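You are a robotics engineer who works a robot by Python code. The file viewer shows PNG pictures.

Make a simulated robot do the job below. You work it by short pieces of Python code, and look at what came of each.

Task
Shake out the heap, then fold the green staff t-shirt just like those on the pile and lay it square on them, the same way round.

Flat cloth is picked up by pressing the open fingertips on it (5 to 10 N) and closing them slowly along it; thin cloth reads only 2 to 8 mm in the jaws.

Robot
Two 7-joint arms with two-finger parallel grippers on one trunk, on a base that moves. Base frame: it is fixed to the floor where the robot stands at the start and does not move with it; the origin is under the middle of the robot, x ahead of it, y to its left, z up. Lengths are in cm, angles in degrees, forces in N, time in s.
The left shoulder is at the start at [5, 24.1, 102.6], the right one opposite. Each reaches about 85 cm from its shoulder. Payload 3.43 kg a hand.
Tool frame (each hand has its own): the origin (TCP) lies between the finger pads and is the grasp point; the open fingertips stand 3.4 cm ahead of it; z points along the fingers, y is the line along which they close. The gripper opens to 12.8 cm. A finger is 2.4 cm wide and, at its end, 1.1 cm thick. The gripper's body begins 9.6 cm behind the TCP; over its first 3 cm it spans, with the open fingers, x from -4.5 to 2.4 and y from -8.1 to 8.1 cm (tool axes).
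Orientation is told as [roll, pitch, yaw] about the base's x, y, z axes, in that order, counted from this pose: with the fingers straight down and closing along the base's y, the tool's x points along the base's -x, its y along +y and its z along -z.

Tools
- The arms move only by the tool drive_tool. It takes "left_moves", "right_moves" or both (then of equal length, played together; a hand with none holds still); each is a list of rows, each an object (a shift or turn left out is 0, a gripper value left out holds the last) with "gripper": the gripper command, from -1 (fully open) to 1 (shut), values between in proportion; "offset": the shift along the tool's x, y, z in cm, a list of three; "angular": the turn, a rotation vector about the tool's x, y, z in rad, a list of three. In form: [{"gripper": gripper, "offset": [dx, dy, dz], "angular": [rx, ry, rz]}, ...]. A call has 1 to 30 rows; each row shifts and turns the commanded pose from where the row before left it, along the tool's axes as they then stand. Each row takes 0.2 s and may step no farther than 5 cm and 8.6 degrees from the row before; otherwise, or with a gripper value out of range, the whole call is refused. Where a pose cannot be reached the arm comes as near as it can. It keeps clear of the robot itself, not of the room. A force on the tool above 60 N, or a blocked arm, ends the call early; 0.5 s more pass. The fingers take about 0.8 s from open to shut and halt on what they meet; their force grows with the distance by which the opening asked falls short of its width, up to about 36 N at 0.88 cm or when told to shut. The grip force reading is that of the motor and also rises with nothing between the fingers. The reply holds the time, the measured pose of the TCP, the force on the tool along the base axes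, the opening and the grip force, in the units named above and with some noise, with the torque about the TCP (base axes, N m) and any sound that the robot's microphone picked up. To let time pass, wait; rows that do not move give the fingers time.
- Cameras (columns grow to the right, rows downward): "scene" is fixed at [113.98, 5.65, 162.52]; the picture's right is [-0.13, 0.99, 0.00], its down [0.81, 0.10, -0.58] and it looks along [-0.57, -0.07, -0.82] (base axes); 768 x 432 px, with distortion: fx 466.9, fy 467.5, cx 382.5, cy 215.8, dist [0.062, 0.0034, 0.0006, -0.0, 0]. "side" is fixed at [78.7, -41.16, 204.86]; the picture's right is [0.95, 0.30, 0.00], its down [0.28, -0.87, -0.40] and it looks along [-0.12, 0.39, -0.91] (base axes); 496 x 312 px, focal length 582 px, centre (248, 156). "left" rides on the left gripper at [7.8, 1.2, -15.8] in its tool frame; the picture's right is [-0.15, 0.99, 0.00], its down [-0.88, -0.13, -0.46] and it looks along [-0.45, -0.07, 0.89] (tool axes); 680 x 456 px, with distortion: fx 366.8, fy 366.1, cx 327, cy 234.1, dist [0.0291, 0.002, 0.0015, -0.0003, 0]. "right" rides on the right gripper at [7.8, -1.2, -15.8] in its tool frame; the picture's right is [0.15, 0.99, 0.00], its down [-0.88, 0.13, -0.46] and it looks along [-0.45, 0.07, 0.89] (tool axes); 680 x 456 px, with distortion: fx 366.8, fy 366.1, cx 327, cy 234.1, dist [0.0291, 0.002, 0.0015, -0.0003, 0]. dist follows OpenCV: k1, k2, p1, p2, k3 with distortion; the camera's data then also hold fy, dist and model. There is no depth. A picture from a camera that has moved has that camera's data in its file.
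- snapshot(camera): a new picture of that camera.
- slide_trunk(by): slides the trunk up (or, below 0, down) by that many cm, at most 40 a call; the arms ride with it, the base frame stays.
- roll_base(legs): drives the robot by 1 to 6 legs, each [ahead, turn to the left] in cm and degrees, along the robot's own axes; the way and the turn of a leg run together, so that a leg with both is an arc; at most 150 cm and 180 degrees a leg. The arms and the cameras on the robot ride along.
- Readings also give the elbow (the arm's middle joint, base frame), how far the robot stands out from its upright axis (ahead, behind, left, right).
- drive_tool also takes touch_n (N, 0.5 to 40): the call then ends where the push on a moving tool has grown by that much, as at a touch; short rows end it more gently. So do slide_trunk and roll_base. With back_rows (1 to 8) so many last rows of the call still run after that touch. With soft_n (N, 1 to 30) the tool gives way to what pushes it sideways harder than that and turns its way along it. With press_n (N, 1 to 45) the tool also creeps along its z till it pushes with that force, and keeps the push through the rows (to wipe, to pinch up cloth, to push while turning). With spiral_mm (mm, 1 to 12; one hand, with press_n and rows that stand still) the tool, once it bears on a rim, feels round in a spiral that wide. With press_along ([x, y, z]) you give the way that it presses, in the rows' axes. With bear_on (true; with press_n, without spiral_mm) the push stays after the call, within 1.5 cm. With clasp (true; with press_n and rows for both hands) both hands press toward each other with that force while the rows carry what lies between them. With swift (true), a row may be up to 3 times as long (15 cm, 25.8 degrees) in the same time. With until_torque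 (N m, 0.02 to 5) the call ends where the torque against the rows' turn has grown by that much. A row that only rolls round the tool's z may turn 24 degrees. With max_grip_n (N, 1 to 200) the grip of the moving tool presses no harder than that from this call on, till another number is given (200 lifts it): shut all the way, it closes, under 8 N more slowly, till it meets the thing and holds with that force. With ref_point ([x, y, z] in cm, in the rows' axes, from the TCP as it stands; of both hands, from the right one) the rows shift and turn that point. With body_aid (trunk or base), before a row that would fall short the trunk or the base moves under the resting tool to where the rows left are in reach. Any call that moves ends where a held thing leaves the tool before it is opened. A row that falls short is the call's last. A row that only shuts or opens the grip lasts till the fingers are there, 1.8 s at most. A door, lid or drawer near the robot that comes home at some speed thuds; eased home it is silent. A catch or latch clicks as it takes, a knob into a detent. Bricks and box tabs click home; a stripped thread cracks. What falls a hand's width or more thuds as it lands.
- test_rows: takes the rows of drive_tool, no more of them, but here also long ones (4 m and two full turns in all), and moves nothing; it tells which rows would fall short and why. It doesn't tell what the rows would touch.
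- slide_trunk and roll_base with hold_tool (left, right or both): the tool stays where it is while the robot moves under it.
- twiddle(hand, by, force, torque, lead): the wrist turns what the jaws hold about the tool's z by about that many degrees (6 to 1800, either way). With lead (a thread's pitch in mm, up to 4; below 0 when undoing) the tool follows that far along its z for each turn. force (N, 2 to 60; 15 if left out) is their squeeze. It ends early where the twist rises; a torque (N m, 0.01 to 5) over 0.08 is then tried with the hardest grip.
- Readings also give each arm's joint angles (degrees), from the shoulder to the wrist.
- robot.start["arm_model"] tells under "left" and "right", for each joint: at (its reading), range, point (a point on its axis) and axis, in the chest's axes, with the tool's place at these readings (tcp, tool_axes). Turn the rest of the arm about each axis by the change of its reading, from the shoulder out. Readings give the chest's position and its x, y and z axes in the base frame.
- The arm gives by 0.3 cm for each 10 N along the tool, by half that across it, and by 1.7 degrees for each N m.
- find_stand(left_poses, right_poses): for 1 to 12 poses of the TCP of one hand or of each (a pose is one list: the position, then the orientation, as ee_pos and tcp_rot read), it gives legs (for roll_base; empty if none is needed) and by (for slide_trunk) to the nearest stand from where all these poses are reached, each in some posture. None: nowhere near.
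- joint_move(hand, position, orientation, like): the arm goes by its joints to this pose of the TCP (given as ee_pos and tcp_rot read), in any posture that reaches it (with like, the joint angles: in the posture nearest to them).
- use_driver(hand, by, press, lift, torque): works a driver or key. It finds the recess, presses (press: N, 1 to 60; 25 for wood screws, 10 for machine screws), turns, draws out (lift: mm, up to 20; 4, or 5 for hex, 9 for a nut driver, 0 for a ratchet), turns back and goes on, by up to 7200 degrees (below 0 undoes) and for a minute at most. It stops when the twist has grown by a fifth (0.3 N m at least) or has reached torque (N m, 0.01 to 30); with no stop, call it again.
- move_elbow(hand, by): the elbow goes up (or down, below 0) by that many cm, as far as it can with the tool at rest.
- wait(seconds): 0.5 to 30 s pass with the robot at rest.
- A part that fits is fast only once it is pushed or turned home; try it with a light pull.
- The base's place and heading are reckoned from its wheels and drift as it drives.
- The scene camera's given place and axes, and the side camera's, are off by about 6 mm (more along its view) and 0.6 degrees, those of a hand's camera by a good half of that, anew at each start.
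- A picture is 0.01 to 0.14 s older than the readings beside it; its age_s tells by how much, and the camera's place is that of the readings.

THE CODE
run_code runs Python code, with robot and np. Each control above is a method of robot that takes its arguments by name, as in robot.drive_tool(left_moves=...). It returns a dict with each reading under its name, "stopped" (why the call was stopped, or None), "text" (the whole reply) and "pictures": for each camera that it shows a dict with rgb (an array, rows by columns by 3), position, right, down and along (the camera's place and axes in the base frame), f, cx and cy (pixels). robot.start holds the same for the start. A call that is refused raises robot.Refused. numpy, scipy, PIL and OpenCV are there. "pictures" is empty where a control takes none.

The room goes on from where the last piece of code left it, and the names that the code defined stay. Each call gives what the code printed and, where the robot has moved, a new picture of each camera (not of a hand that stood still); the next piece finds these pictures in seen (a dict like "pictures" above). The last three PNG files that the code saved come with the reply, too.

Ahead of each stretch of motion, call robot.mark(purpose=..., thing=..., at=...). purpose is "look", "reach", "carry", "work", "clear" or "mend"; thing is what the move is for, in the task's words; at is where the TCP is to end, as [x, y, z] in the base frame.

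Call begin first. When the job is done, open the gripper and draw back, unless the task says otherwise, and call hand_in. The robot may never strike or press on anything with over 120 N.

Request:
begin()

```text
The code runs in /workdir/runs/start0.
t: 0.0
left_ee_pos: [41.01, 16.06, 112.31]
left_tcp_rot: [0.0, 0.1, 0.0]
left_wrist_force: [0.0, 0.0, 0.0]
left_wrist_torque: [0.0, 0.0, 0.0]
left_finger_gap: 12.81
left_finger_force: 0.0
left_joint angles: [153.7, 23.4, -124.5, 78.6, -35.3, 101.9, -137.3]
left_elbow: [18.9, 34.9, 128.2]
right_ee_pos: [41.6, -14.37, 108.25]
right_tcp_rot: [-0.1, 0.1, 0.0]
right_wrist_force: [0.0, 0.0, 0.0]
right_wrist_torque: [0.0, 0.0, 0.0]
right_finger_gap: 12.81
right_finger_force: 0.1
right_joint angles: [146.7, 25.7, -117.4, 84.4, -41.3, 98.3, -130.3]
right_elbow: [21.5, -35.9, 126.1]
trunk travel left (down, up): [-19.7, 20.4]
robot x, y, heading: [0.04, 0.14, 0.0]
stands out: [46.0, 28.0, 42.0, 43.0]
chest position: [-0.0, 0.0, 102.58]
chest axes: [[1.0, 0.0, 0.0], [0.0, 1.0, 0.0], [0.0, 0.0, 1.0]]
at 0 s; pictures: scene, right, left, side
```

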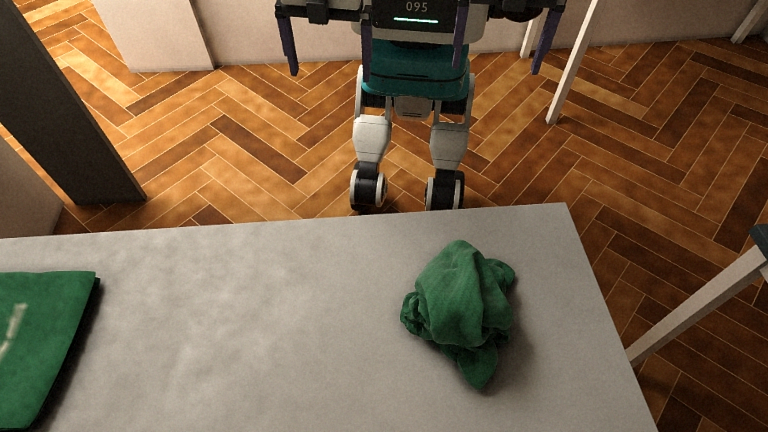

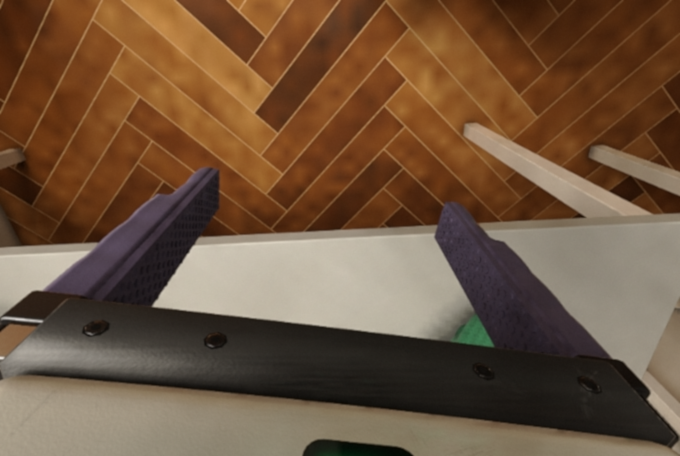

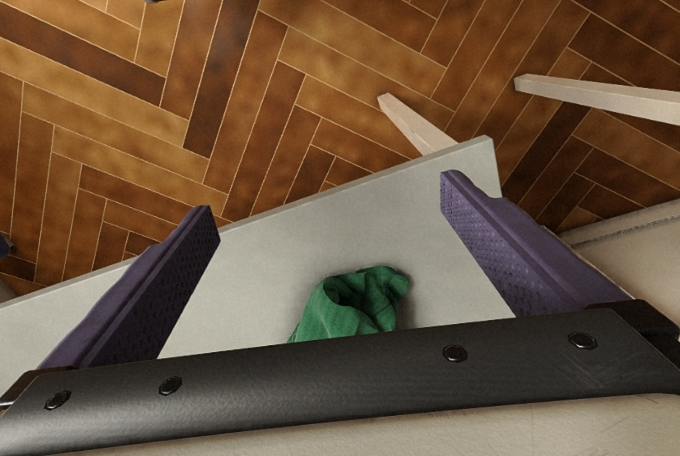

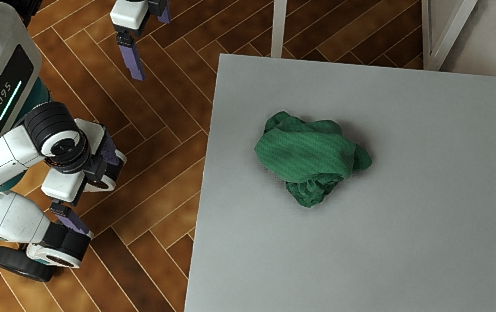

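```python
import numpy as np, cv2
from PIL import Image
s=robot.start
print(s.keys())
for k,v in s['pictures'].items():
    print(k,{kk:(vv if kk!='rgb' else vv.shape) for kk,vv in v.items()})
print(s['arm_model'])
import os; print(os.getcwd(), os.listdir('.'))
def save(name,rgb,sc=2,box=None):
    im=Image.fromarray(np.asarray(rgb).astype(np.uint8))
    if box: im=im.crop(box)
    im=im.resize((int(im.width*sc),int(im.height*sc)),Image.LANCZOS); im.save(name)
save('a.png',s['pictures']['scene']['rgb'],2)
save('b.png',s['pictures']['side']['rgb'],3)
```

```text
dict_keys(['stopped', 'text', 't', 'left_ee_pos', 'left_tcp_rot', 'left_wrist_force', 'left_wrist_torque', 'left_finger_gap', 'left_finger_force', 'left_joint angles', 'left_elbow', 'right_ee_pos', 'right_tcp_rot', 'right_wrist_force', 'right_wrist_torque', 'right_finger_gap', 'right_finger_force', 'right_joint angles', 'right_elbow', 'trunk travel left (down, up)', 'robot x, y, heading', 'stands out', 'chest position', 'chest axes', 'pictures', 'arm_model'])
scene {'position': array([113.98,   5.65, 162.52]), 'right': array([-0.1268,  0.9919,  0.    ]), 'down': array([ 0.8099,  0.1036, -0.5774]), 'along': array([-0.5727, -0.0732, -0.8165]), 'f': 466.9, 'cx': 382.5, 'cy': 215.8, 'fy': 467.5, 'dist': array([ 0.062 ,  0.0034,  0.0006, -0.    ,  0.    ]), 'model': 'radial', 'age_s': 0.086, 'rgb': (432, 768, 3)}
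right {'position': array([ 33.95, -15.54, 124.11]), 'right': array([-0.1455,  0.9893, -0.0024]), 'down': array([0.8805, 0.1305, 0.4557]), 'along': array([ 0.4512,  0.0642, -0.8901]), 'f': 366.8, 'cx': 327.0, 'cy': 234.1, 'fy': 366.1, 'dist': array([ 0.0291,  0.002 ,  0.0015, -0.0003,  0.    ]), 'model': 'radial', 'age_s': 0.02, 'rgb': (456, 680, 3)}
left {'position': array([ 33.25,  17.26, 128.17]), 'right': array([ 0.146 ,  0.9893, -0.0016]), 'down': array([ 0.8807, -0.1293,  0.4557]), 'along': array([ 0.4505, -0.0679, -0.8902]), 'f': 366.8, 'cx': 327.0, 'cy': 234.1, 'fy': 366.1, 'dist': array([ 0.0291,  0.002 ,  0.0015, -0.0003,  0.    ]), 'model': 'radial', 'age_s': 0.03, 'rgb': (456, 680, 3)}
side {'position': array([ 78.7 , -41.16, 204.86]), 'right': array([0.9532, 0.3022, 0.    ]), 'down': array([ 0.2764, -0.8716, -0.4048]), 'along': array([-0.1224,  0.3859, -0.9144]), 'f': 582.2, 'cx': 248.0, 'cy': 156.0, 'age_s': 0.059, 'rgb': (312, 496, 3)}
{'left': {'at': [153.7, 23.37, -124.46, 78.58, -35.28, 101.86, -137.28], 'range': [[-66.0, 170.0], [-23.0, 147.0], [-147.0, 147.0], [2.0, 144.0], [-164.0, 164.0], [-115.0, 115.0], [-172.0, 172.0]], 'point': [[5.0, 17.68, 0.0], [5.0, 24.12, 0.0], [8.78, 27.8, 7.65], [18.91, 34.9, 25.6], [26.36, 29.61, 29.16], [41.04, 16.07, 33.33], [41.04, 16.07, 27.83]], 'axis': [[0.0, -1.0, 0.0], [-0.8965, 0.0, 0.443], [-0.4067, -0.3966, -0.823], [0.6398, 0.5194, -0.5665], [-0.7198, 0.6634, -0.2046], [0.6779, 0.7351, -0.0015], [0.0017, 0.0004, 1.0]], 'slides': [False, False, False, False, False, False, False], 'tcp': [41.0, 16.06, 9.73], 'tool_axes': [[-1.0, -0.0006, 0.0017], [-0.0006, 1.0, -0.0004], [-0.0017, -0.0004, -1.0]]}, 'right': {'at': [146.7, 25.67, -117.36, 84.35, -41.35, 98.32, -130.33], 'range': [[-66.0, 170.0], [-23.0, 147.0], [-147.0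, 147.0], [2.0, 144.0], [-164.0, 164.0], [-115.0, 115.0], [-172.0, 172.0]], 'point': [[5.0, -17.67, 0.0], [5.0, -24.11, 0.0], [9.6, -28.14, 7.01], [21.53, -35.94, 23.49], [28.55, -29.73, 26.35], [41.63, -14.35, 29.27], [41.62, -14.35, 23.77]], 'axis': [[0.0, -1.0, 0.0], [0.8358, 0.0, -0.549], [0.4948, -0.4332, 0.7533], [-0.6331, 0.4142, 0.654], [0.6412, 0.7539, 0.1431], [-0.7618, 0.6478, 0.0002], [-0.0012, -0.0011, -1.0]], 'slides': [False, False, False, False, False, False, False], 'tcp': [41.6, -14.37, 5.67], 'tool_axes': [[-1.0, 0.0008, 0.0012], [0.0008, 1.0, -0.0011], [-0.0012, -0.0011, -1.0]]}}
/workdir/runs/start0 ['now.json', '.link', '.new', '.mark', '.shown', 'printed.txt', 'pics']
at 0 s; pictures: a.png, b.png
```

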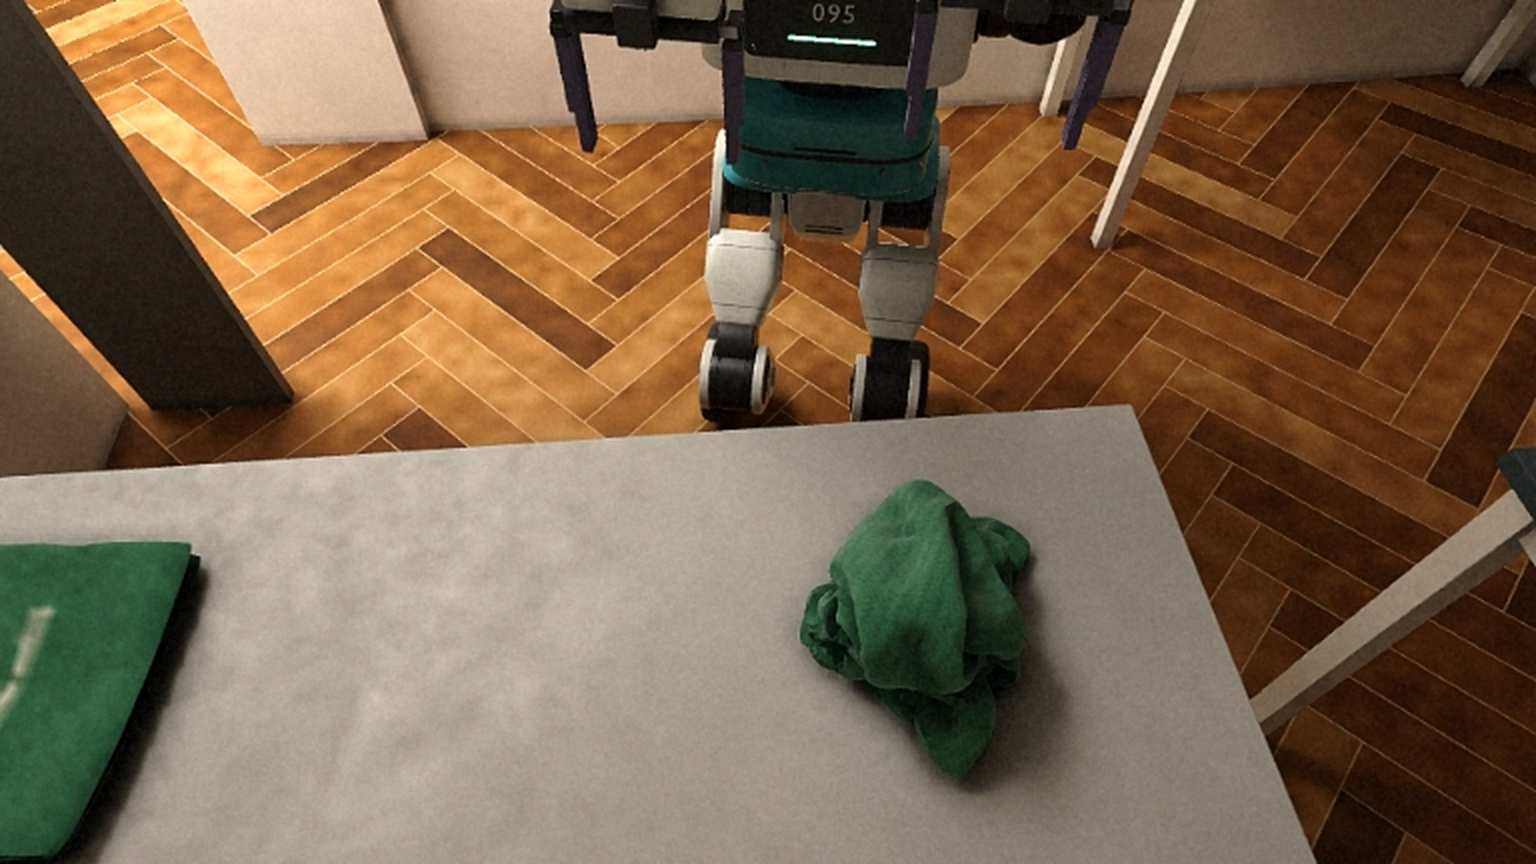

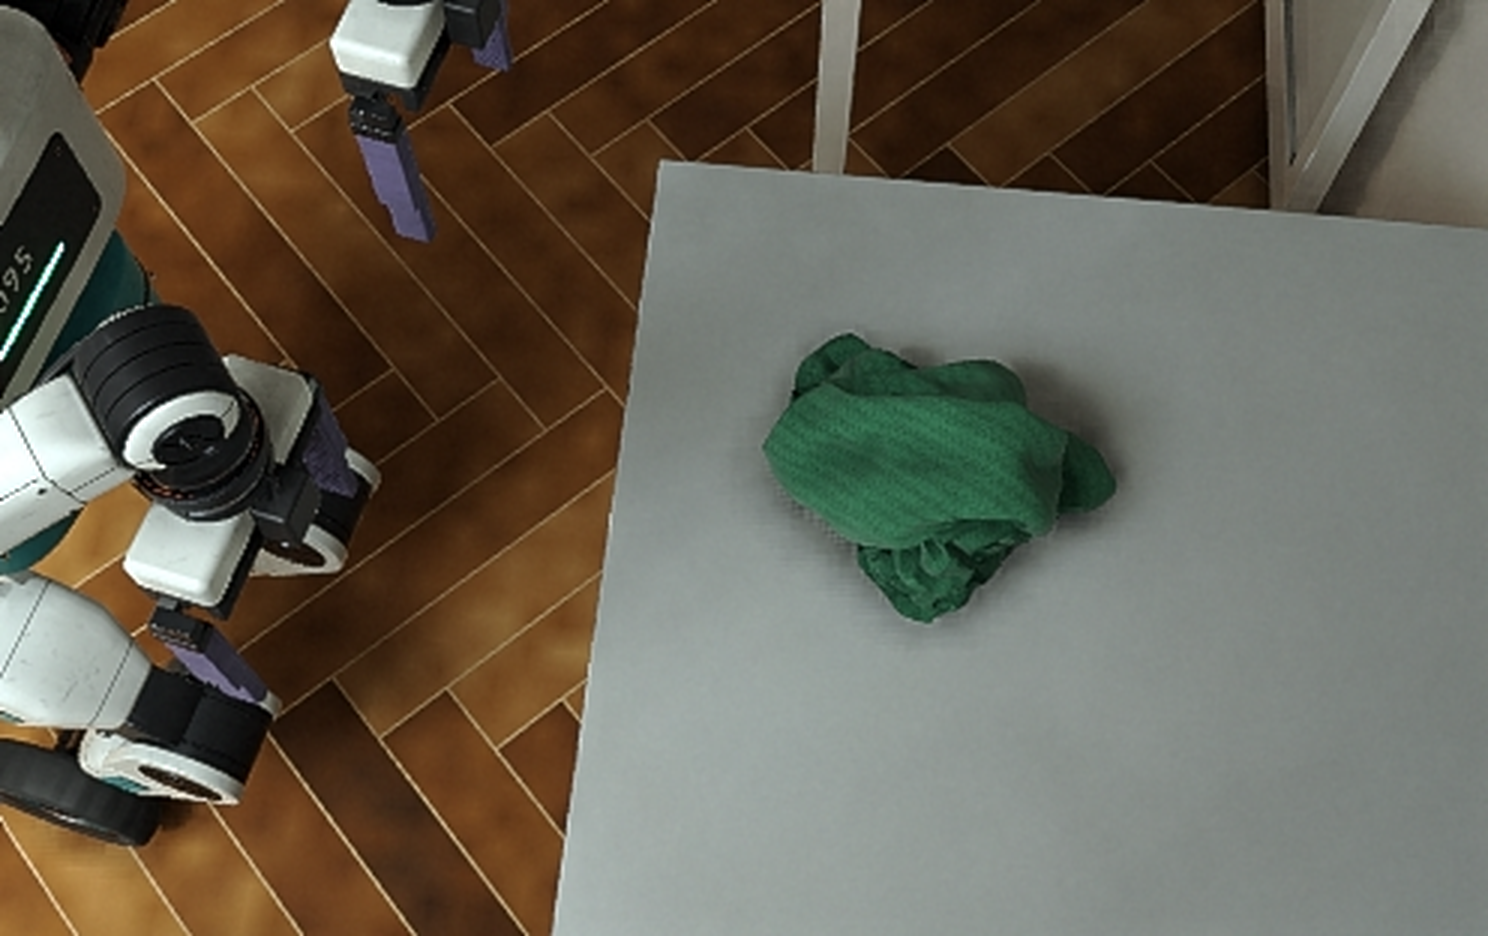

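```python
def K(c): return np.array([[c['f'],0,c['cx']],[0,c.get('fy',c['f']),c['cy']],[0,0,1.]])
def D(c): return np.array(c.get('dist',np.zeros(5)),float)
def Rm(c): return np.array([c['right'],c['down'],c['along']],float)
def ray(c,uv):
    p=cv2.undistortPoints(np.array(uv,float).reshape(-1,1,2),K(c),D(c)).reshape(-1,2)
    d=np.c_[p,np.ones(len(p))]@Rm(c)
    d/=np.linalg.norm(d,axis=1,keepdims=True)
    return np.array(c['position'],float),d
def onz(c,uv,z):
    o,d=ray(c,uv); t=(z-o[2])/d[:,2]
    r=o+d*t[:,None]
    return r[0] if np.ndim(uv)==1 else r
def proj(c,P):
    P=np.array(P,float).reshape(-1,3)
    q=(P-c['position'])@Rm(c).T
    uv,_=cv2.projectPoints(q,np.zeros(3),np.zeros(3),K(c),D(c))
    return uv.reshape(-1,2)
def tri(obs):
    A=np.zeros((3,3));b=np.zeros(3);L=[]
    for c,uv in obs:
        o,d=ray(c,uv);d=d[0];M=np.eye(3)-np.outer(d,d);A+=M;b+=M@o;L.append((o,M))
    p=np.linalg.solve(A,b)
    return p,[round(float(np.linalg.norm(M@(p-o))),2) for o,M in L]
P0=s['pictures']
np.set_printoptions(precision=2,suppress=True)
print(tri([(P0['scene'],(566,202.5)),(P0['side'],(220,53.5))]))
print(tri([(P0['scene'],(566,202.5)),(P0['side'],(220,53.5)),(P0['left'],(491,138))]))
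print(tri([(P0['scene'],(566,202.5)),(P0['left'],(491,138))]))
print(tri([(P0['scene'],(479,390)),(P0['side'],(372,161))]))
for z in (72,75,78):
  print(z,onz(P0['scene'],[(566,202.5),(0,239),(657,431),(95,271),(0,272),(30,428),(0,428)],z))
  print(onz(P0['side'],[(220,53.5),(184,311),(495,76),(495,311)],z))
```

```text
(array([45.89, 38.23, 77.79]), [0.26, 0.26])
(array([46.81, 37.27, 79.28]), [0.62, 0.49, 0.46])
(array([47.09, 37.36, 79.35]), [0.48, 0.48])
(array([89.96, 19.04, 80.12]), [0.04, 0.04])
72 [[ 41.02  40.72  72.  ]
 [ 67.38 -85.49  72.  ]
 [ 89.99  50.93  72.  ]
 [ 72.64 -61.79  72.  ]
 [ 75.06 -80.67  72.  ]
 [102.94 -57.49  72.  ]
 [103.38 -62.41  72.  ]]
[[ 44.52  41.54  72.  ]
 [ 58.74 -25.48  72.  ]
 [116.45  56.91  72.  ]
 [124.92  -4.5   72.  ]]
75 [[ 43.44  39.56  75.  ]
 [ 68.92 -82.47  75.  ]
 [ 90.79  49.43  75.  ]
 [ 74.01 -59.55  75.  ]
 [ 76.35 -77.81  75.  ]
 [103.3  -55.4   75.  ]
 [103.73 -60.16  75.  ]]
[[ 45.29  39.67  75.  ]
 [ 59.19 -25.83  75.  ]
 [115.6   54.69  75.  ]
 [123.87  -5.33  75.  ]]
78 [[ 45.85  38.4   78.  ]
 [ 70.46 -79.45  78.  ]
 [ 91.58  47.93  78.  ]
 [ 75.38 -57.32  78.  ]
 [ 77.64 -74.95  78.  ]
 [103.67 -53.3   78.  ]
 [104.08 -57.9   78.  ]]
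[[ 46.06  37.81  78.  ]
 [ 59.64 -26.19  78.  ]
 [114.75  52.48  78.  ]
 [122.83  -6.15  78.  ]]
at 0 s; pictures: none, as the robot has not moved
```

```python
import time
ZT=78.5
def topview(c,z,x0,x1,y0,y1,ppc=8,grid=True,rgb=None,frame=None):
    # picture up = +x, picture left = +y (as the robot sees it)
    H=int((x1-x0)*ppc);W=int((y1-y0)*ppc)
    xs=x1-(np.arange(H)+.5)/ppc; ys=y1-(np.arange(W)+.5)/ppc
    X,Y=np.meshgrid(xs,ys,indexing='ij')
    P=np.stack([X,Y,np.full_like(X,z)],-1).reshape(-1,3)
    if frame is not None: P=frame(P)
    q=(P-c['position'])@Rm(c).T
    zz=np.maximum(q[:,2],1e-3); a=q[:,0]/zz;b=q[:,1]/zz; r2=a*a+b*b
    k1,k2,p1,p2,k3=D(c)
    f=1+k1*r2+k2*r2*r2
    u=c['f']*(a*f+2*p1*a*b+p2*(r2+2*a*a))+c['cx']; v=c.get('fy',c['f'])*(b*f+p1*(r2+2*b*b)+2*p2*a*b)+c['cy']
    u[q[:,2]<1]=-99
    im=cv2.remap(np.asarray(c['rgb'] if rgb is None else rgb).astype(np.uint8),u.reshape(H,W).astype(np.float32),v.reshape(H,W).astype(np.float32),cv2.INTER_CUBIC)
    if grid:
        ov=im.copy()
        for x in range(int(np.ceil(x0/10)*10),int(x1)+1,10):
            r=int((x1-x)*ppc); cv2.line(ov,(0,r),(W,r),(255,255,0),1)
        for y in range(int(np.ceil(y0/10)*10),int(y1)+1,10):
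            cc=int((y1-y)*ppc); cv2.line(ov,(cc,0),(cc,H),(255,255,0),1)
        im=cv2.addWeighted(ov,.3,im,.7,0)
        for x in range(int(np.ceil(x0/10)*10),int(x1)+1,10):
            cv2.putText(im,str(x),(2,int((x1-x)*ppc)-2),0,.45,(255,255,0),1)
        for y in range(int(np.ceil(y0/10)*10),int(y1)+1,10):
            cv2.putText(im,str(y),(int((y1-y)*ppc)+2,12),0,.45,(255,255,0),1)
    return im
save('a.png',topview(P0['scene'],ZT,35,130,-100,65),1)
save('b.png',topview(P0['side'],ZT,35,130,-100,65),1)
save('c.png',P0['scene']['rgb'],6,(0,250,140,432))
print(onz(P0['scene'],[(368,212),(445,210),(145,200),(75,205),(550,123),(215,68),(130,70),(525,57)],0))
```

```text
[[  -1.2   -15.34    0.  ]
 [  -6.44   17.33    0.  ]
 [   4.65 -111.24    0.  ]
 [  10.86 -138.43    0.  ]
 [ -65.65   65.46    0.  ]
 [ -85.37 -110.97    0.  ]
 [ -77.05 -154.      0.  ]
 [-116.42   55.52    0.  ]]
at 0 s; pictures: a.png, b.png, c.png
```

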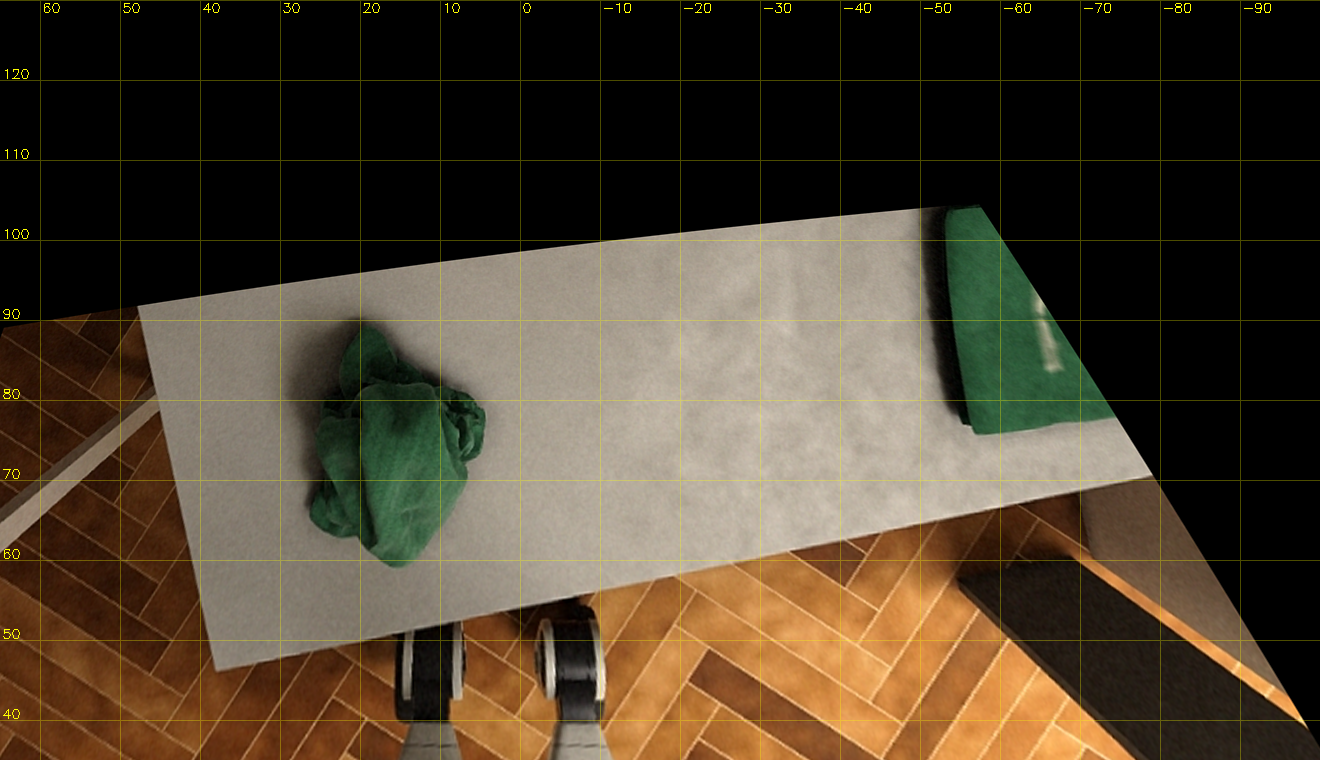

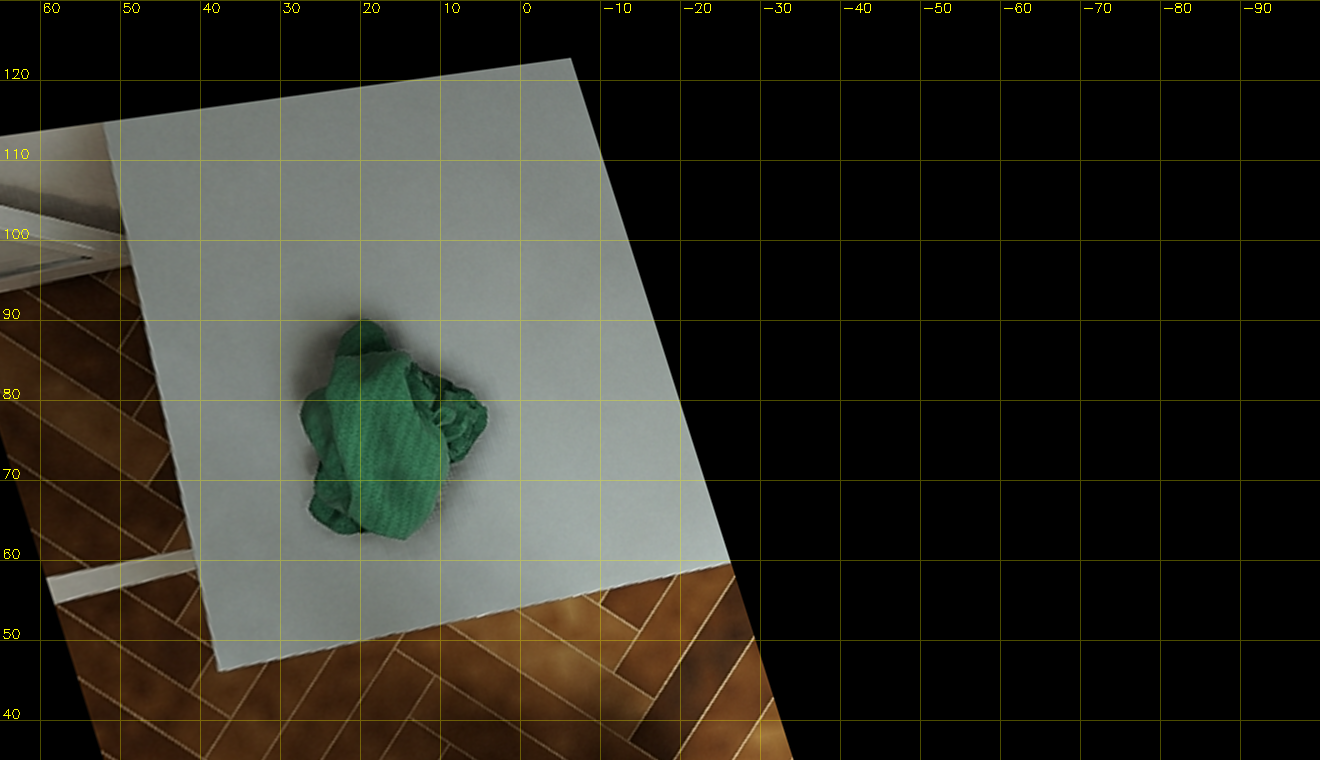

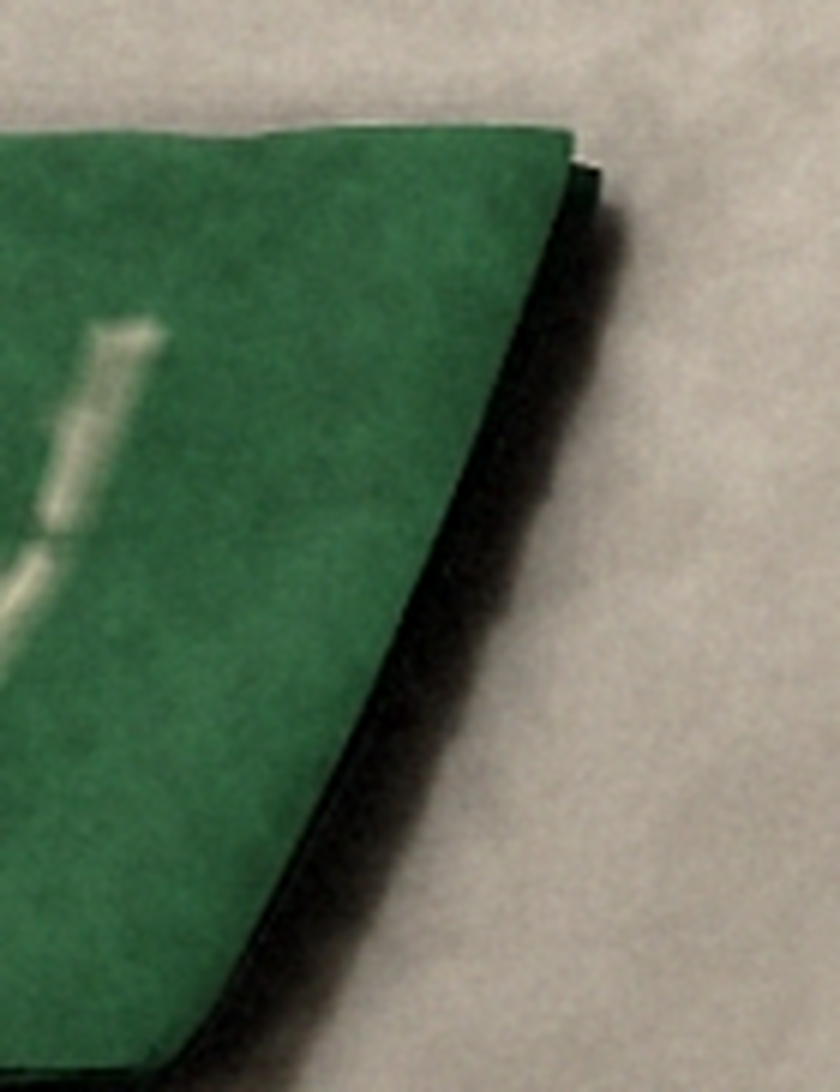

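```python
save('a.png',P0['scene']['rgb'],5,(300,0,520,220))
save('b.png',P0['side']['rgb'],4,(0,0,200,312))
print(tri([(P0['scene'],(436.5,21.5)),(P0['side'],(21,82))]))
print(tri([(P0['scene'],(394,19)),(P0['side'],(-1,121))]))
# table edge fit
for cam,pts in (('scene',[(566,202.5),(300,219.5),(0,239)]),('side',[(220,53.5),(184,311)])):
    q=onz(P0[cam],pts,ZT); d=q[-1]-q[0]; print(cam,q,np.degrees(np.arctan2(d[0],-d[1])))
for cam,pts in (('scene',[(566,202.5),(657,431)]),('side',[(220,53.5),(495,76)])):
    q=onz(P0[cam],pts,ZT); d=q[-1]-q[0]; print(cam,q,np.degrees(np.arctan2(d[1],d[0])))
```

```text
(array([13.96,  5.27, 99.46]), [0.16, 0.16])
(array([13.87, -4.49, 99.37]), [0.04, 0.04])
scene [[ 46.26  38.2   78.5 ]
 [ 58.32 -19.66  78.5 ]
 [ 70.72 -78.95  78.5 ]] 11.79516529930338
side [[ 46.19  37.49  78.5 ]
 [ 59.71 -26.25  78.5 ]] 11.975223187276228
scene [[46.26 38.2  78.5 ]
 [91.72 47.68 78.5 ]] 11.776419761104425
side [[ 46.19  37.49  78.5 ]
 [114.6   52.11  78.5 ]] 12.058157433512381
at 0 s; pictures: a.png, b.png
```

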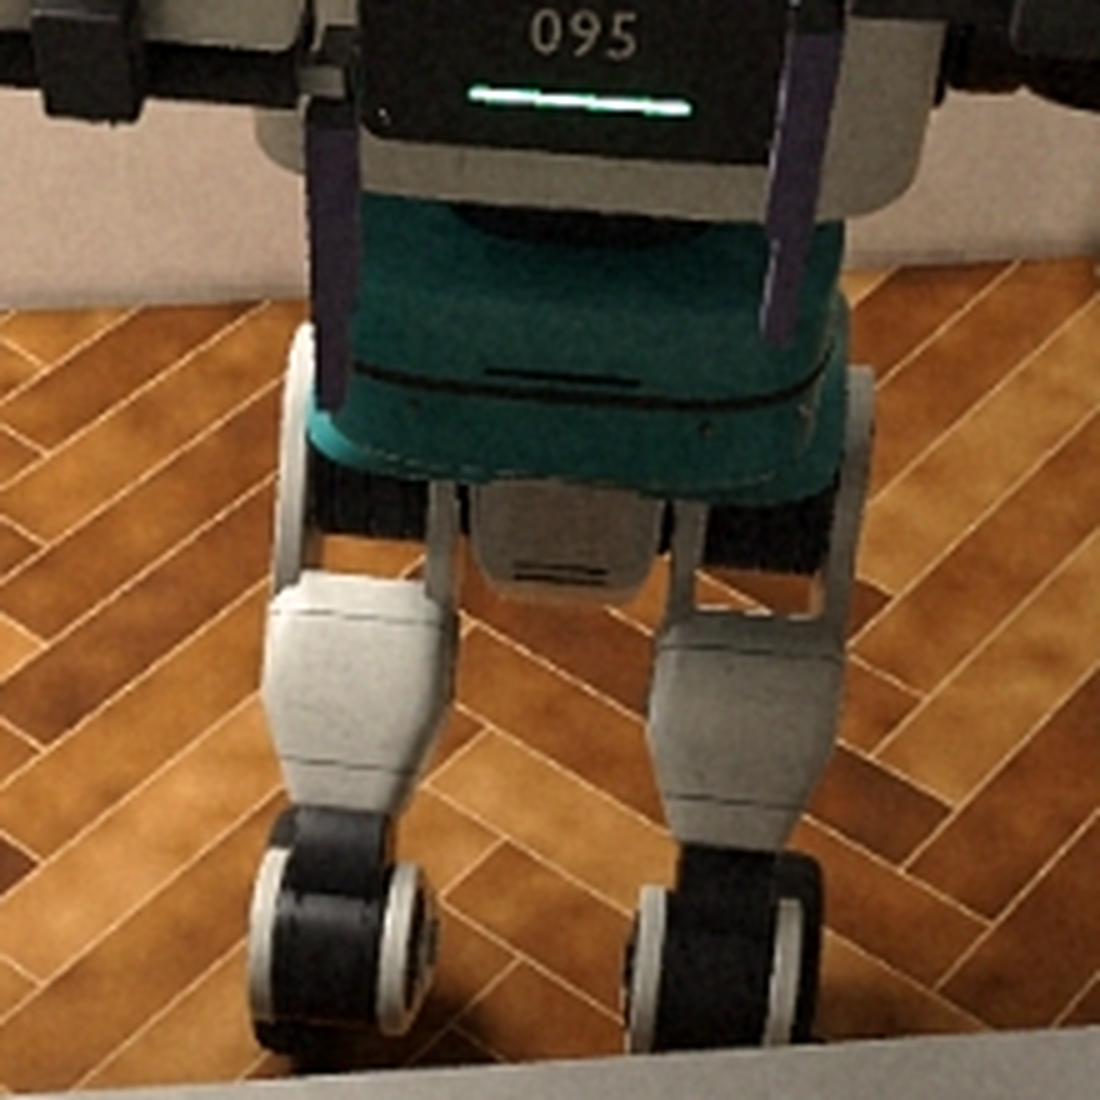

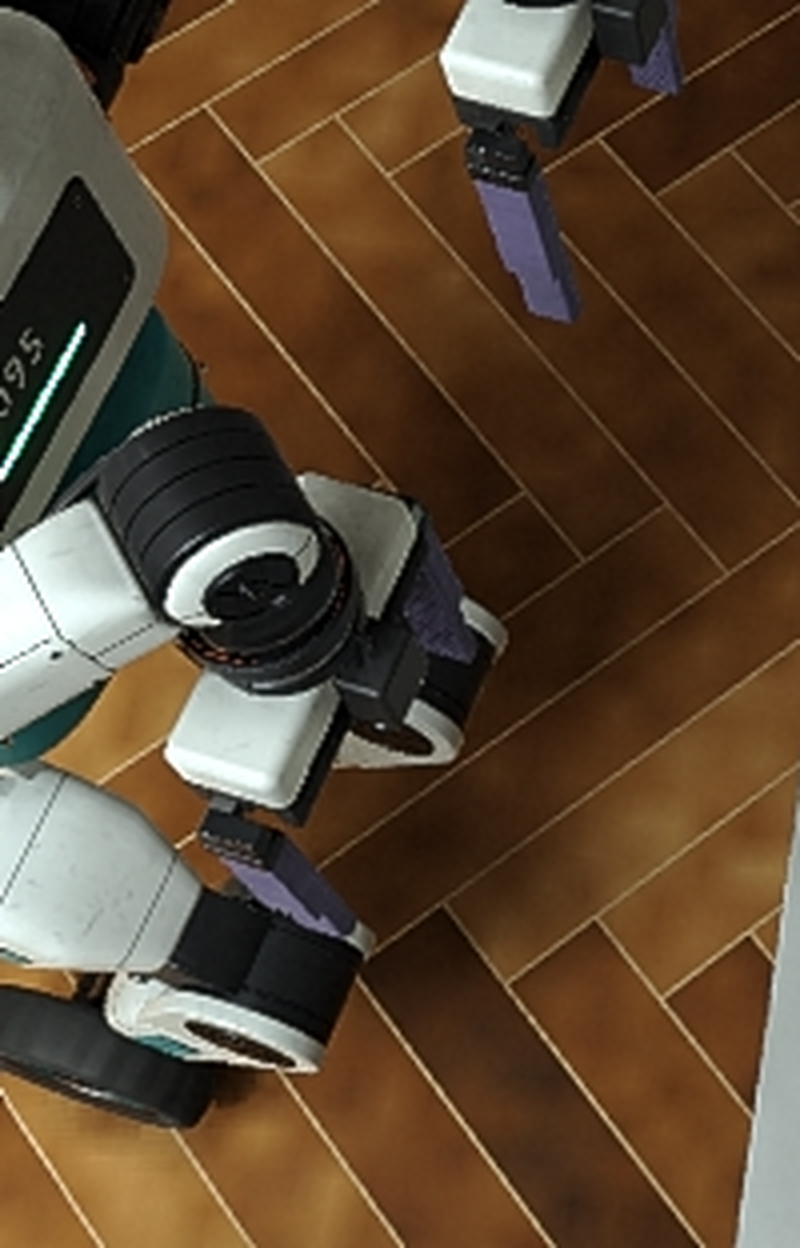

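```python
TH=np.radians(11.85); CU=np.array([np.cos(TH),np.sin(TH),0]); CV=np.array([-np.sin(TH),np.cos(TH),0]); C0=np.array([46.25,37.9,0])
def T2B(p):
    p=np.array(p,float); return C0+p[...,0:1]*CU+p[...,1:2]*CV+p[...,2:3]*np.array([0,0,1.])
def B2T(p):
    p=np.array(p,float)-C0; return np.stack([p@CU,p@CV,p[...,2]],-1)
print('legs',B2T(onz(P0['left'],[(385,98),(518,82)],0)),B2T(onz(P0['right'],[(468,128),(593,152),(22,155)],0)))
print('knee',tri([(P0['scene'],(366,188)),(P0['side'],(86,249))]))
print('robot',B2T([0,0,0]))
print('pile',B2T(onz(P0['scene'],[(95,271),(0,272),(30,428),(0,428),(22,305),(0,355)],82.5)))
print('pile low',B2T(onz(P0['scene'],[(100,278)],79.5)))
print('dark post',B2T(onz(P0['scene'],[(145,200),(75,205),(62,205),(52,235)],0)))
print(robot.find_stand(right_poses=[list(T2B([20,-100,110]))+[0,0,12]],left_poses=[list(T2B([23,-27,83]))+[0,0,12]]))
```

```text
legs [[ 3.83 -5.09  0.  ]
 [14.11 36.02  0.  ]] [[   3.89   -5.22   -0.  ]
 [  14.65   37.06    0.  ]
 [   4.26 -154.46    0.  ]]
knee (array([ 20.81, -12.98,  42.73]), [1.53, 1.53])
robot [-53.05 -27.59   0.  ]
pile [[  11.66  -96.31   82.5 ]
 [  10.32 -113.09   82.5 ]
 [  38.65  -98.09   82.5 ]
 [  38.14 -102.43   82.5 ]
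 [  17.56 -106.85   82.5 ]
 [  26.51 -106.98   82.5 ]]
pile low [[ 11.52 -96.86  79.5 ]]
dark post [[ -71.33 -137.42    0.  ]
 [ -70.85 -165.3     0.  ]
 [ -71.25 -170.48    0.  ]
 [ -56.12 -169.69    0.  ]]
{'stopped': None, 'text': 'legs: [[0.0, -21.8], [40.39, 0.0], [0.0, 21.8]]\nby: 20.0', 'legs': [[0.0, -21.8], [40.39, 0.0], [0.0, 21.8]], 'by': 20.0, 'pictures': {}}
at 0 s; pictures: scene, side
```

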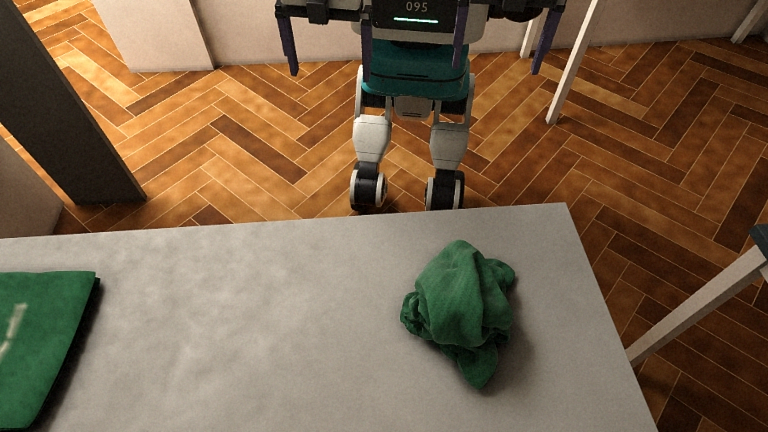

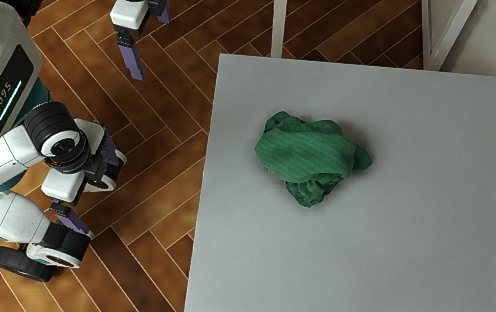

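```python
from scipy.spatial.transform import Rotation as Ro, Slerp
from scipy.optimize import least_squares
R0=np.diag([-1.,1,-1]); RT=Ro.from_euler('z',TH).as_matrix()
def RB(rpy): return Ro.from_euler('xyz',rpy,degrees=True).as_matrix()@R0
def rpyB(R): return Ro.from_matrix(R@R0).as_euler('xyz',degrees=True)
last=dict(s)
def upd(r):
    for k,v in r.items():
        if k!='pictures': last[k]=v
    return r
def poseT(h):
    return B2T(last[h+'_ee_pos']), RT.T@RB(last[h+'_tcp_rot'])
def ori(az=0,tilt=0,spin=0):
    # table frame: fingers lean by tilt toward azimuth az; spin is the yaw of the hand before leaning
    ax=np.array([np.sin(np.radians(az)),-np.cos(np.radians(az)),0])
    return Ro.from_rotvec(ax*np.radians(tilt)).as_matrix()@Ro.from_euler('z',spin,degrees=True).as_matrix()@R0
def show(r=None):
    if r is not None: upd(r); print('stopped:',r.get('stopped'))
    for h in ('left','right'):
        p,R=poseT(h)
        print(h,'T',p,'rpyT',rpyB(R),'F',last[h+'_wrist_force'],'gap',last[h+'_finger_gap'],'gf',last[h+'_finger_force'],'q',last[h+'_joint angles'],'elbT',B2T(last[h+'_elbow']))
    b=last['robot x, y, heading']; print('t',last['t'],'baseT',B2T([b[0],b[1],0])[:2],round(b[2]-np.degrees(TH),2),'chest z',last['chest position'][2])
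def simlegs(legs,x,y,th):
    for d,a in legs:
        a=np.radians(a); ch=d*np.sinc(a/2/np.pi)
        x+=ch*np.cos(th+a/2);y+=ch*np.sin(th+a/2);th+=a
    return np.array([x,y,th])
st=B2T([0.04,0.14,0])
def f(v): 
    legs=[[8,v[0]],[v[1],0],[14,11.85-v[0]]]
    return simlegs(legs,st[0],st[1],-TH)[:2]-[-24,-46]
v=least_squares(f,[-30,15]).x; legs=[[8,round(v[0],1)],[round(v[1],1),0],[14,round(11.85-v[0],1)]]; print(legs,f(v))
print(robot.test_rows(right_moves=[{'offset':[-10,-10,0]}])['text'])
```

```text
[[8, np.float64(-33.4)], [np.float64(13.4), 0], [14, np.float64(45.2)]] [0. 0.]
every row is in reach
at 0 s; pictures: scene, side
```

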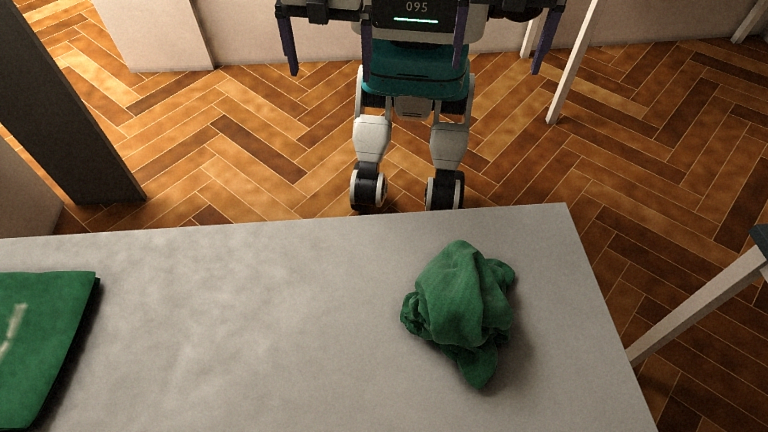

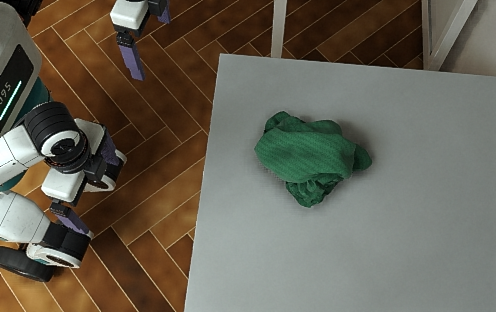

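```python
robot.mark(purpose='reach',thing='heap (green staff t-shirt)',at=[float(x) for x in T2B([17,-30,112.3])])
r=robot.roll_base(legs=[[8,-33.4],[13.4,0],[14,45.2]])
show(r); print(r['text'])
```

```text
stopped: None
left T [ 17.   -29.51 112.27] rpyT [0.   0.1  1.25] F [0.1, -0.4, -1.2] gap 12.81 gf 0.1 q [153.6, 23.5, -124.3, 78.6, -35.4, 101.9, -137.2] elbT [ -5.45 -11.12 128.1 ]
right T [ 18.21 -59.96 108.24] rpyT [-0.1   0.1   1.15] F [0.8, 1.5, -1.3] gap 12.81 gf 0.0 q [146.6, 25.8, -117.2, 84.4, -41.5, 98.4, -130.2] elbT [ -1.41 -81.96 126.  ]
t 5.2 baseT [-24.18 -46.58] 1.05 chest z 102.58
t: 5.2
left_ee_pos: [68.95, 12.51, 112.27]
left_tcp_rot: [0.0, 0.1, 13.1]
left_wrist_force: [0.1, -0.4, -1.2]
left_wrist_torque: [0.01, 0.09, -0.09]
left_finger_gap: 12.81
left_finger_force: 0.1
left_joint angles: [153.6, 23.5, -124.3, 78.6, -35.4, 101.9, -137.2]
left_elbow: [43.2, 25.9, 128.1]
right_ee_pos: [76.38, -17.04, 108.24]
right_tcp_rot: [-0.1, 0.1, 13.0]
right_wrist_force: [0.8, 1.5, -1.3]
right_wrist_torque: [-0.25, 0.04, -0.13]
right_finger_gap: 12.81
right_finger_force: 0.0
right_joint angles: [146.6, 25.8, -117.2, 84.4, -41.5, 98.4, -130.2]
right_elbow: [61.7, -42.6, 126.0]
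trunk travel left (down, up): [-19.7, 20.4]
robot x, y, heading: [32.15, -12.65, 12.9]
stands out: [46.0, 28.0, 42.0, 43.0]
chest position: [32.61, -12.38, 102.58]
chest axes: [[0.9742, 0.2256, -0.0002], [-0.2256, 0.9742, 0.0], [0.0002, 0.0001, 1.0]]
at 5 s; pictures: scene, right, left, side
```

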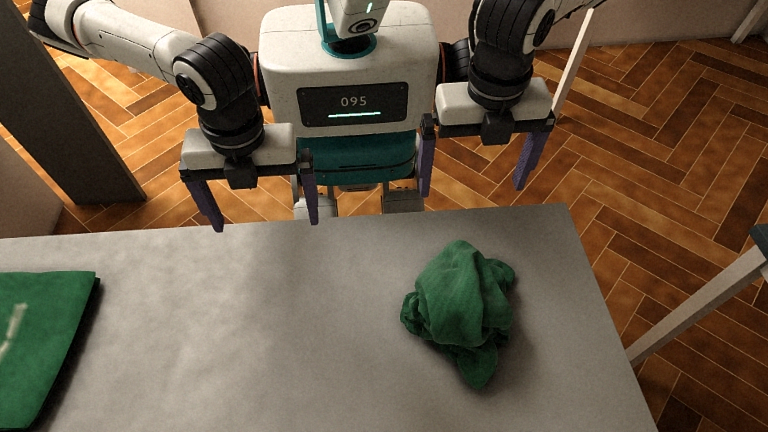

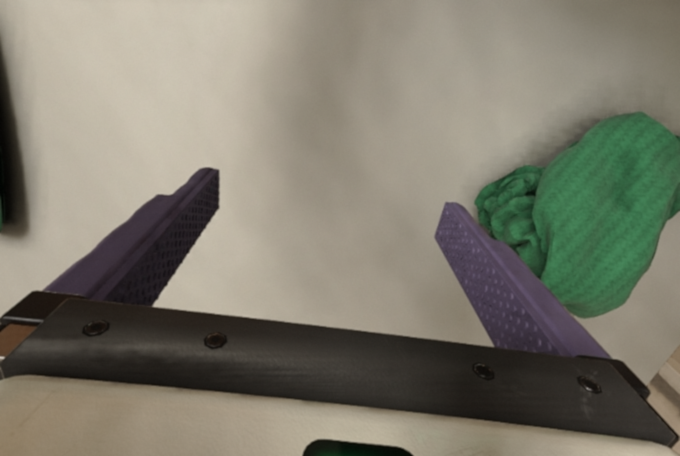

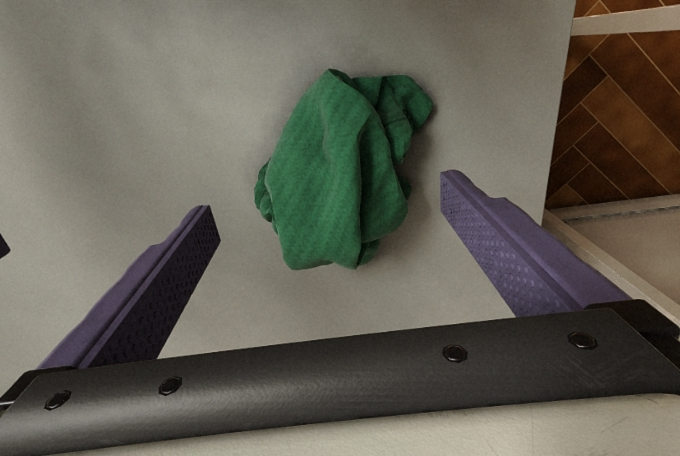

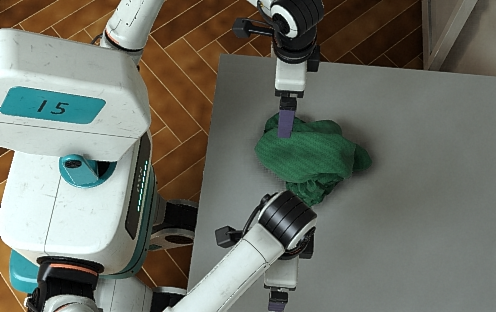

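```python
grip={'left':-1.0,'right':-1.0}
def gcmd(gap): return float(np.clip(1-2*gap/12.8,-1,1))
def mkrows(h,poses,start=None):
    p,R=poseT(h) if start is None else start
    rows=[]
    for q,Q,g in poses:
        rows.append({'gripper':float(g),'offset':[float(x) for x in R.T@(np.array(q)-p)],'angular':[float(x) for x in Ro.from_matrix(R.T@Q).as_rotvec()]})
        p,R=np.array(q,float),Q
    return rows
def path(wps,step=4.5,astep=8.0,smooth=0):
    # wps: {hand:[(pos,R or None,grip or None),...]}, equal counts; gives dense poses for each hand
    cur={h:(*poseT(h),grip[h]) for h in wps}; out={h:[] for h in wps}
    for i in range(len(next(iter(wps.values())))):
        nx={};n=1
        for h in wps:
            w=wps[h][i]; p,R,g=cur[h]
            q=p if w[0] is None else np.array(w[0],float); Q=R if w[1] is None else w[1]; gg=g if (len(w)<3 or w[2] is None) else w[2]
            nx[h]=(q,Q,gg); st_=step[i] if np.ndim(step) else step
            n=max(n,int(np.ceil(np.linalg.norm(q-p)/st_)),int(np.ceil(np.degrees(Ro.from_matrix(R.T@Q).magnitude())/astep)))
        for h in wps:
            p,R,g=cur[h];q,Q,gg=nx[h];rv=Ro.from_matrix(R.T@Q).as_rotvec()
            for k in range(1,n+1):
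                t=k/n; out[h].append((p+(q-p)*t,R@Ro.from_rotvec(rv*t).as_matrix(),g+(gg-g)*t))
        cur=nx
    for _ in range(smooth):
        for h in out:
            o=out[h]; P=[poseT(h)[0]]+[a[0] for a in o]
            out[h]=[((P[i]+2*P[i+1]+P[i+2])/4 if i<len(o)-1 else o[i][0],o[i][1],o[i][2]) for i in range(len(o))]
    return out
def test(dn):
    n=len(next(iter(dn.values()))); 
    idx=list(range(n)) if n<=30 else sorted(set(np.round(np.linspace(0,n-1,30)).astype(int)))
    r=robot.test_rows(**{h+'_moves':mkrows(h,[dn[h][i] for i in idx]) for h in dn}); print(n,'rows:',r['text']); return r
def run(dn,quiet=False,**kw):
    rows={h:mkrows(h,dn[h]) for h in dn}; n=len(next(iter(rows.values()))); nch=int(np.ceil(n/30)); m=int(np.ceil(n/nch))
    for a in range(0,n,m):
        rr={h+'_moves':(rows[h][a:a+m] if a==0 else mkrows(h,dn[h][a:a+m])) for h in dn}
        r=upd(robot.drive_tool(**rr,**kw))
        for h in dn: grip[h]=rr[h+'_moves'][-1]['gripper']
        if r['stopped']: break
    if not quiet: show(r)
    return r
def mark(purpose,thing,pT): robot.mark(purpose=purpose,thing=thing,at=[round(float(x),1) for x in T2B(pT)])
CAMT={'left':(np.array([7.8,1.2,-15.8]),np.array([[-0.15,0.99,0],[-0.88,-0.13,-0.46],[-0.45,-0.07,0.89]])),'right':(np.array([7.8,-1.2,-15.8]),np.array([[0.15,0.99,0],[-0.88,0.13,-0.46],[-0.45,0.07,0.89]]))}
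def vcam(h,p,R):
    c=dict(P0[h]); o,A=CAMT[h]; c['position']=T2B(p+R@o); M=(RT@R@A.T).T; c['right'],c['down'],c['along']=M; return c
def tv(c,z=None,u0=-10,u1=85,v0=-130,v1=10,ppc=8,**k): return topview(c,ZT if z is None else z,u0,u1,v0,v1,ppc,frame=T2B,**k)
def pT(c,uv,z=None): return B2T(onz(c,uv,ZT if z is None else z))
pl=np.array([20,-101,117.]);Rl=ori(-85,17,0)
print(proj(vcam('right',pl,Rl),T2B([[11,-96,82.5],[39,-98,82.5],[11,-130,82.5],[39,-130,82.5]])))
dn=path({'right':[(pl,Rl)]}); test(dn)
```

```text
[[469.02  46.39]
 [393.92 249.86]
 [204.31   3.1 ]
 [207.2  198.65]]
10 rows: right hand would fall short: row 8, 9, 10 (row 8: joint 6, 7 at its end (1 is at the shoulder); short by 2.6 cm and 1.0 degrees; another posture of the arm reaches the last pose; with body_aid the robot looks for a place from which the rows are in reach)
at 5 s; pictures: scene, side
```

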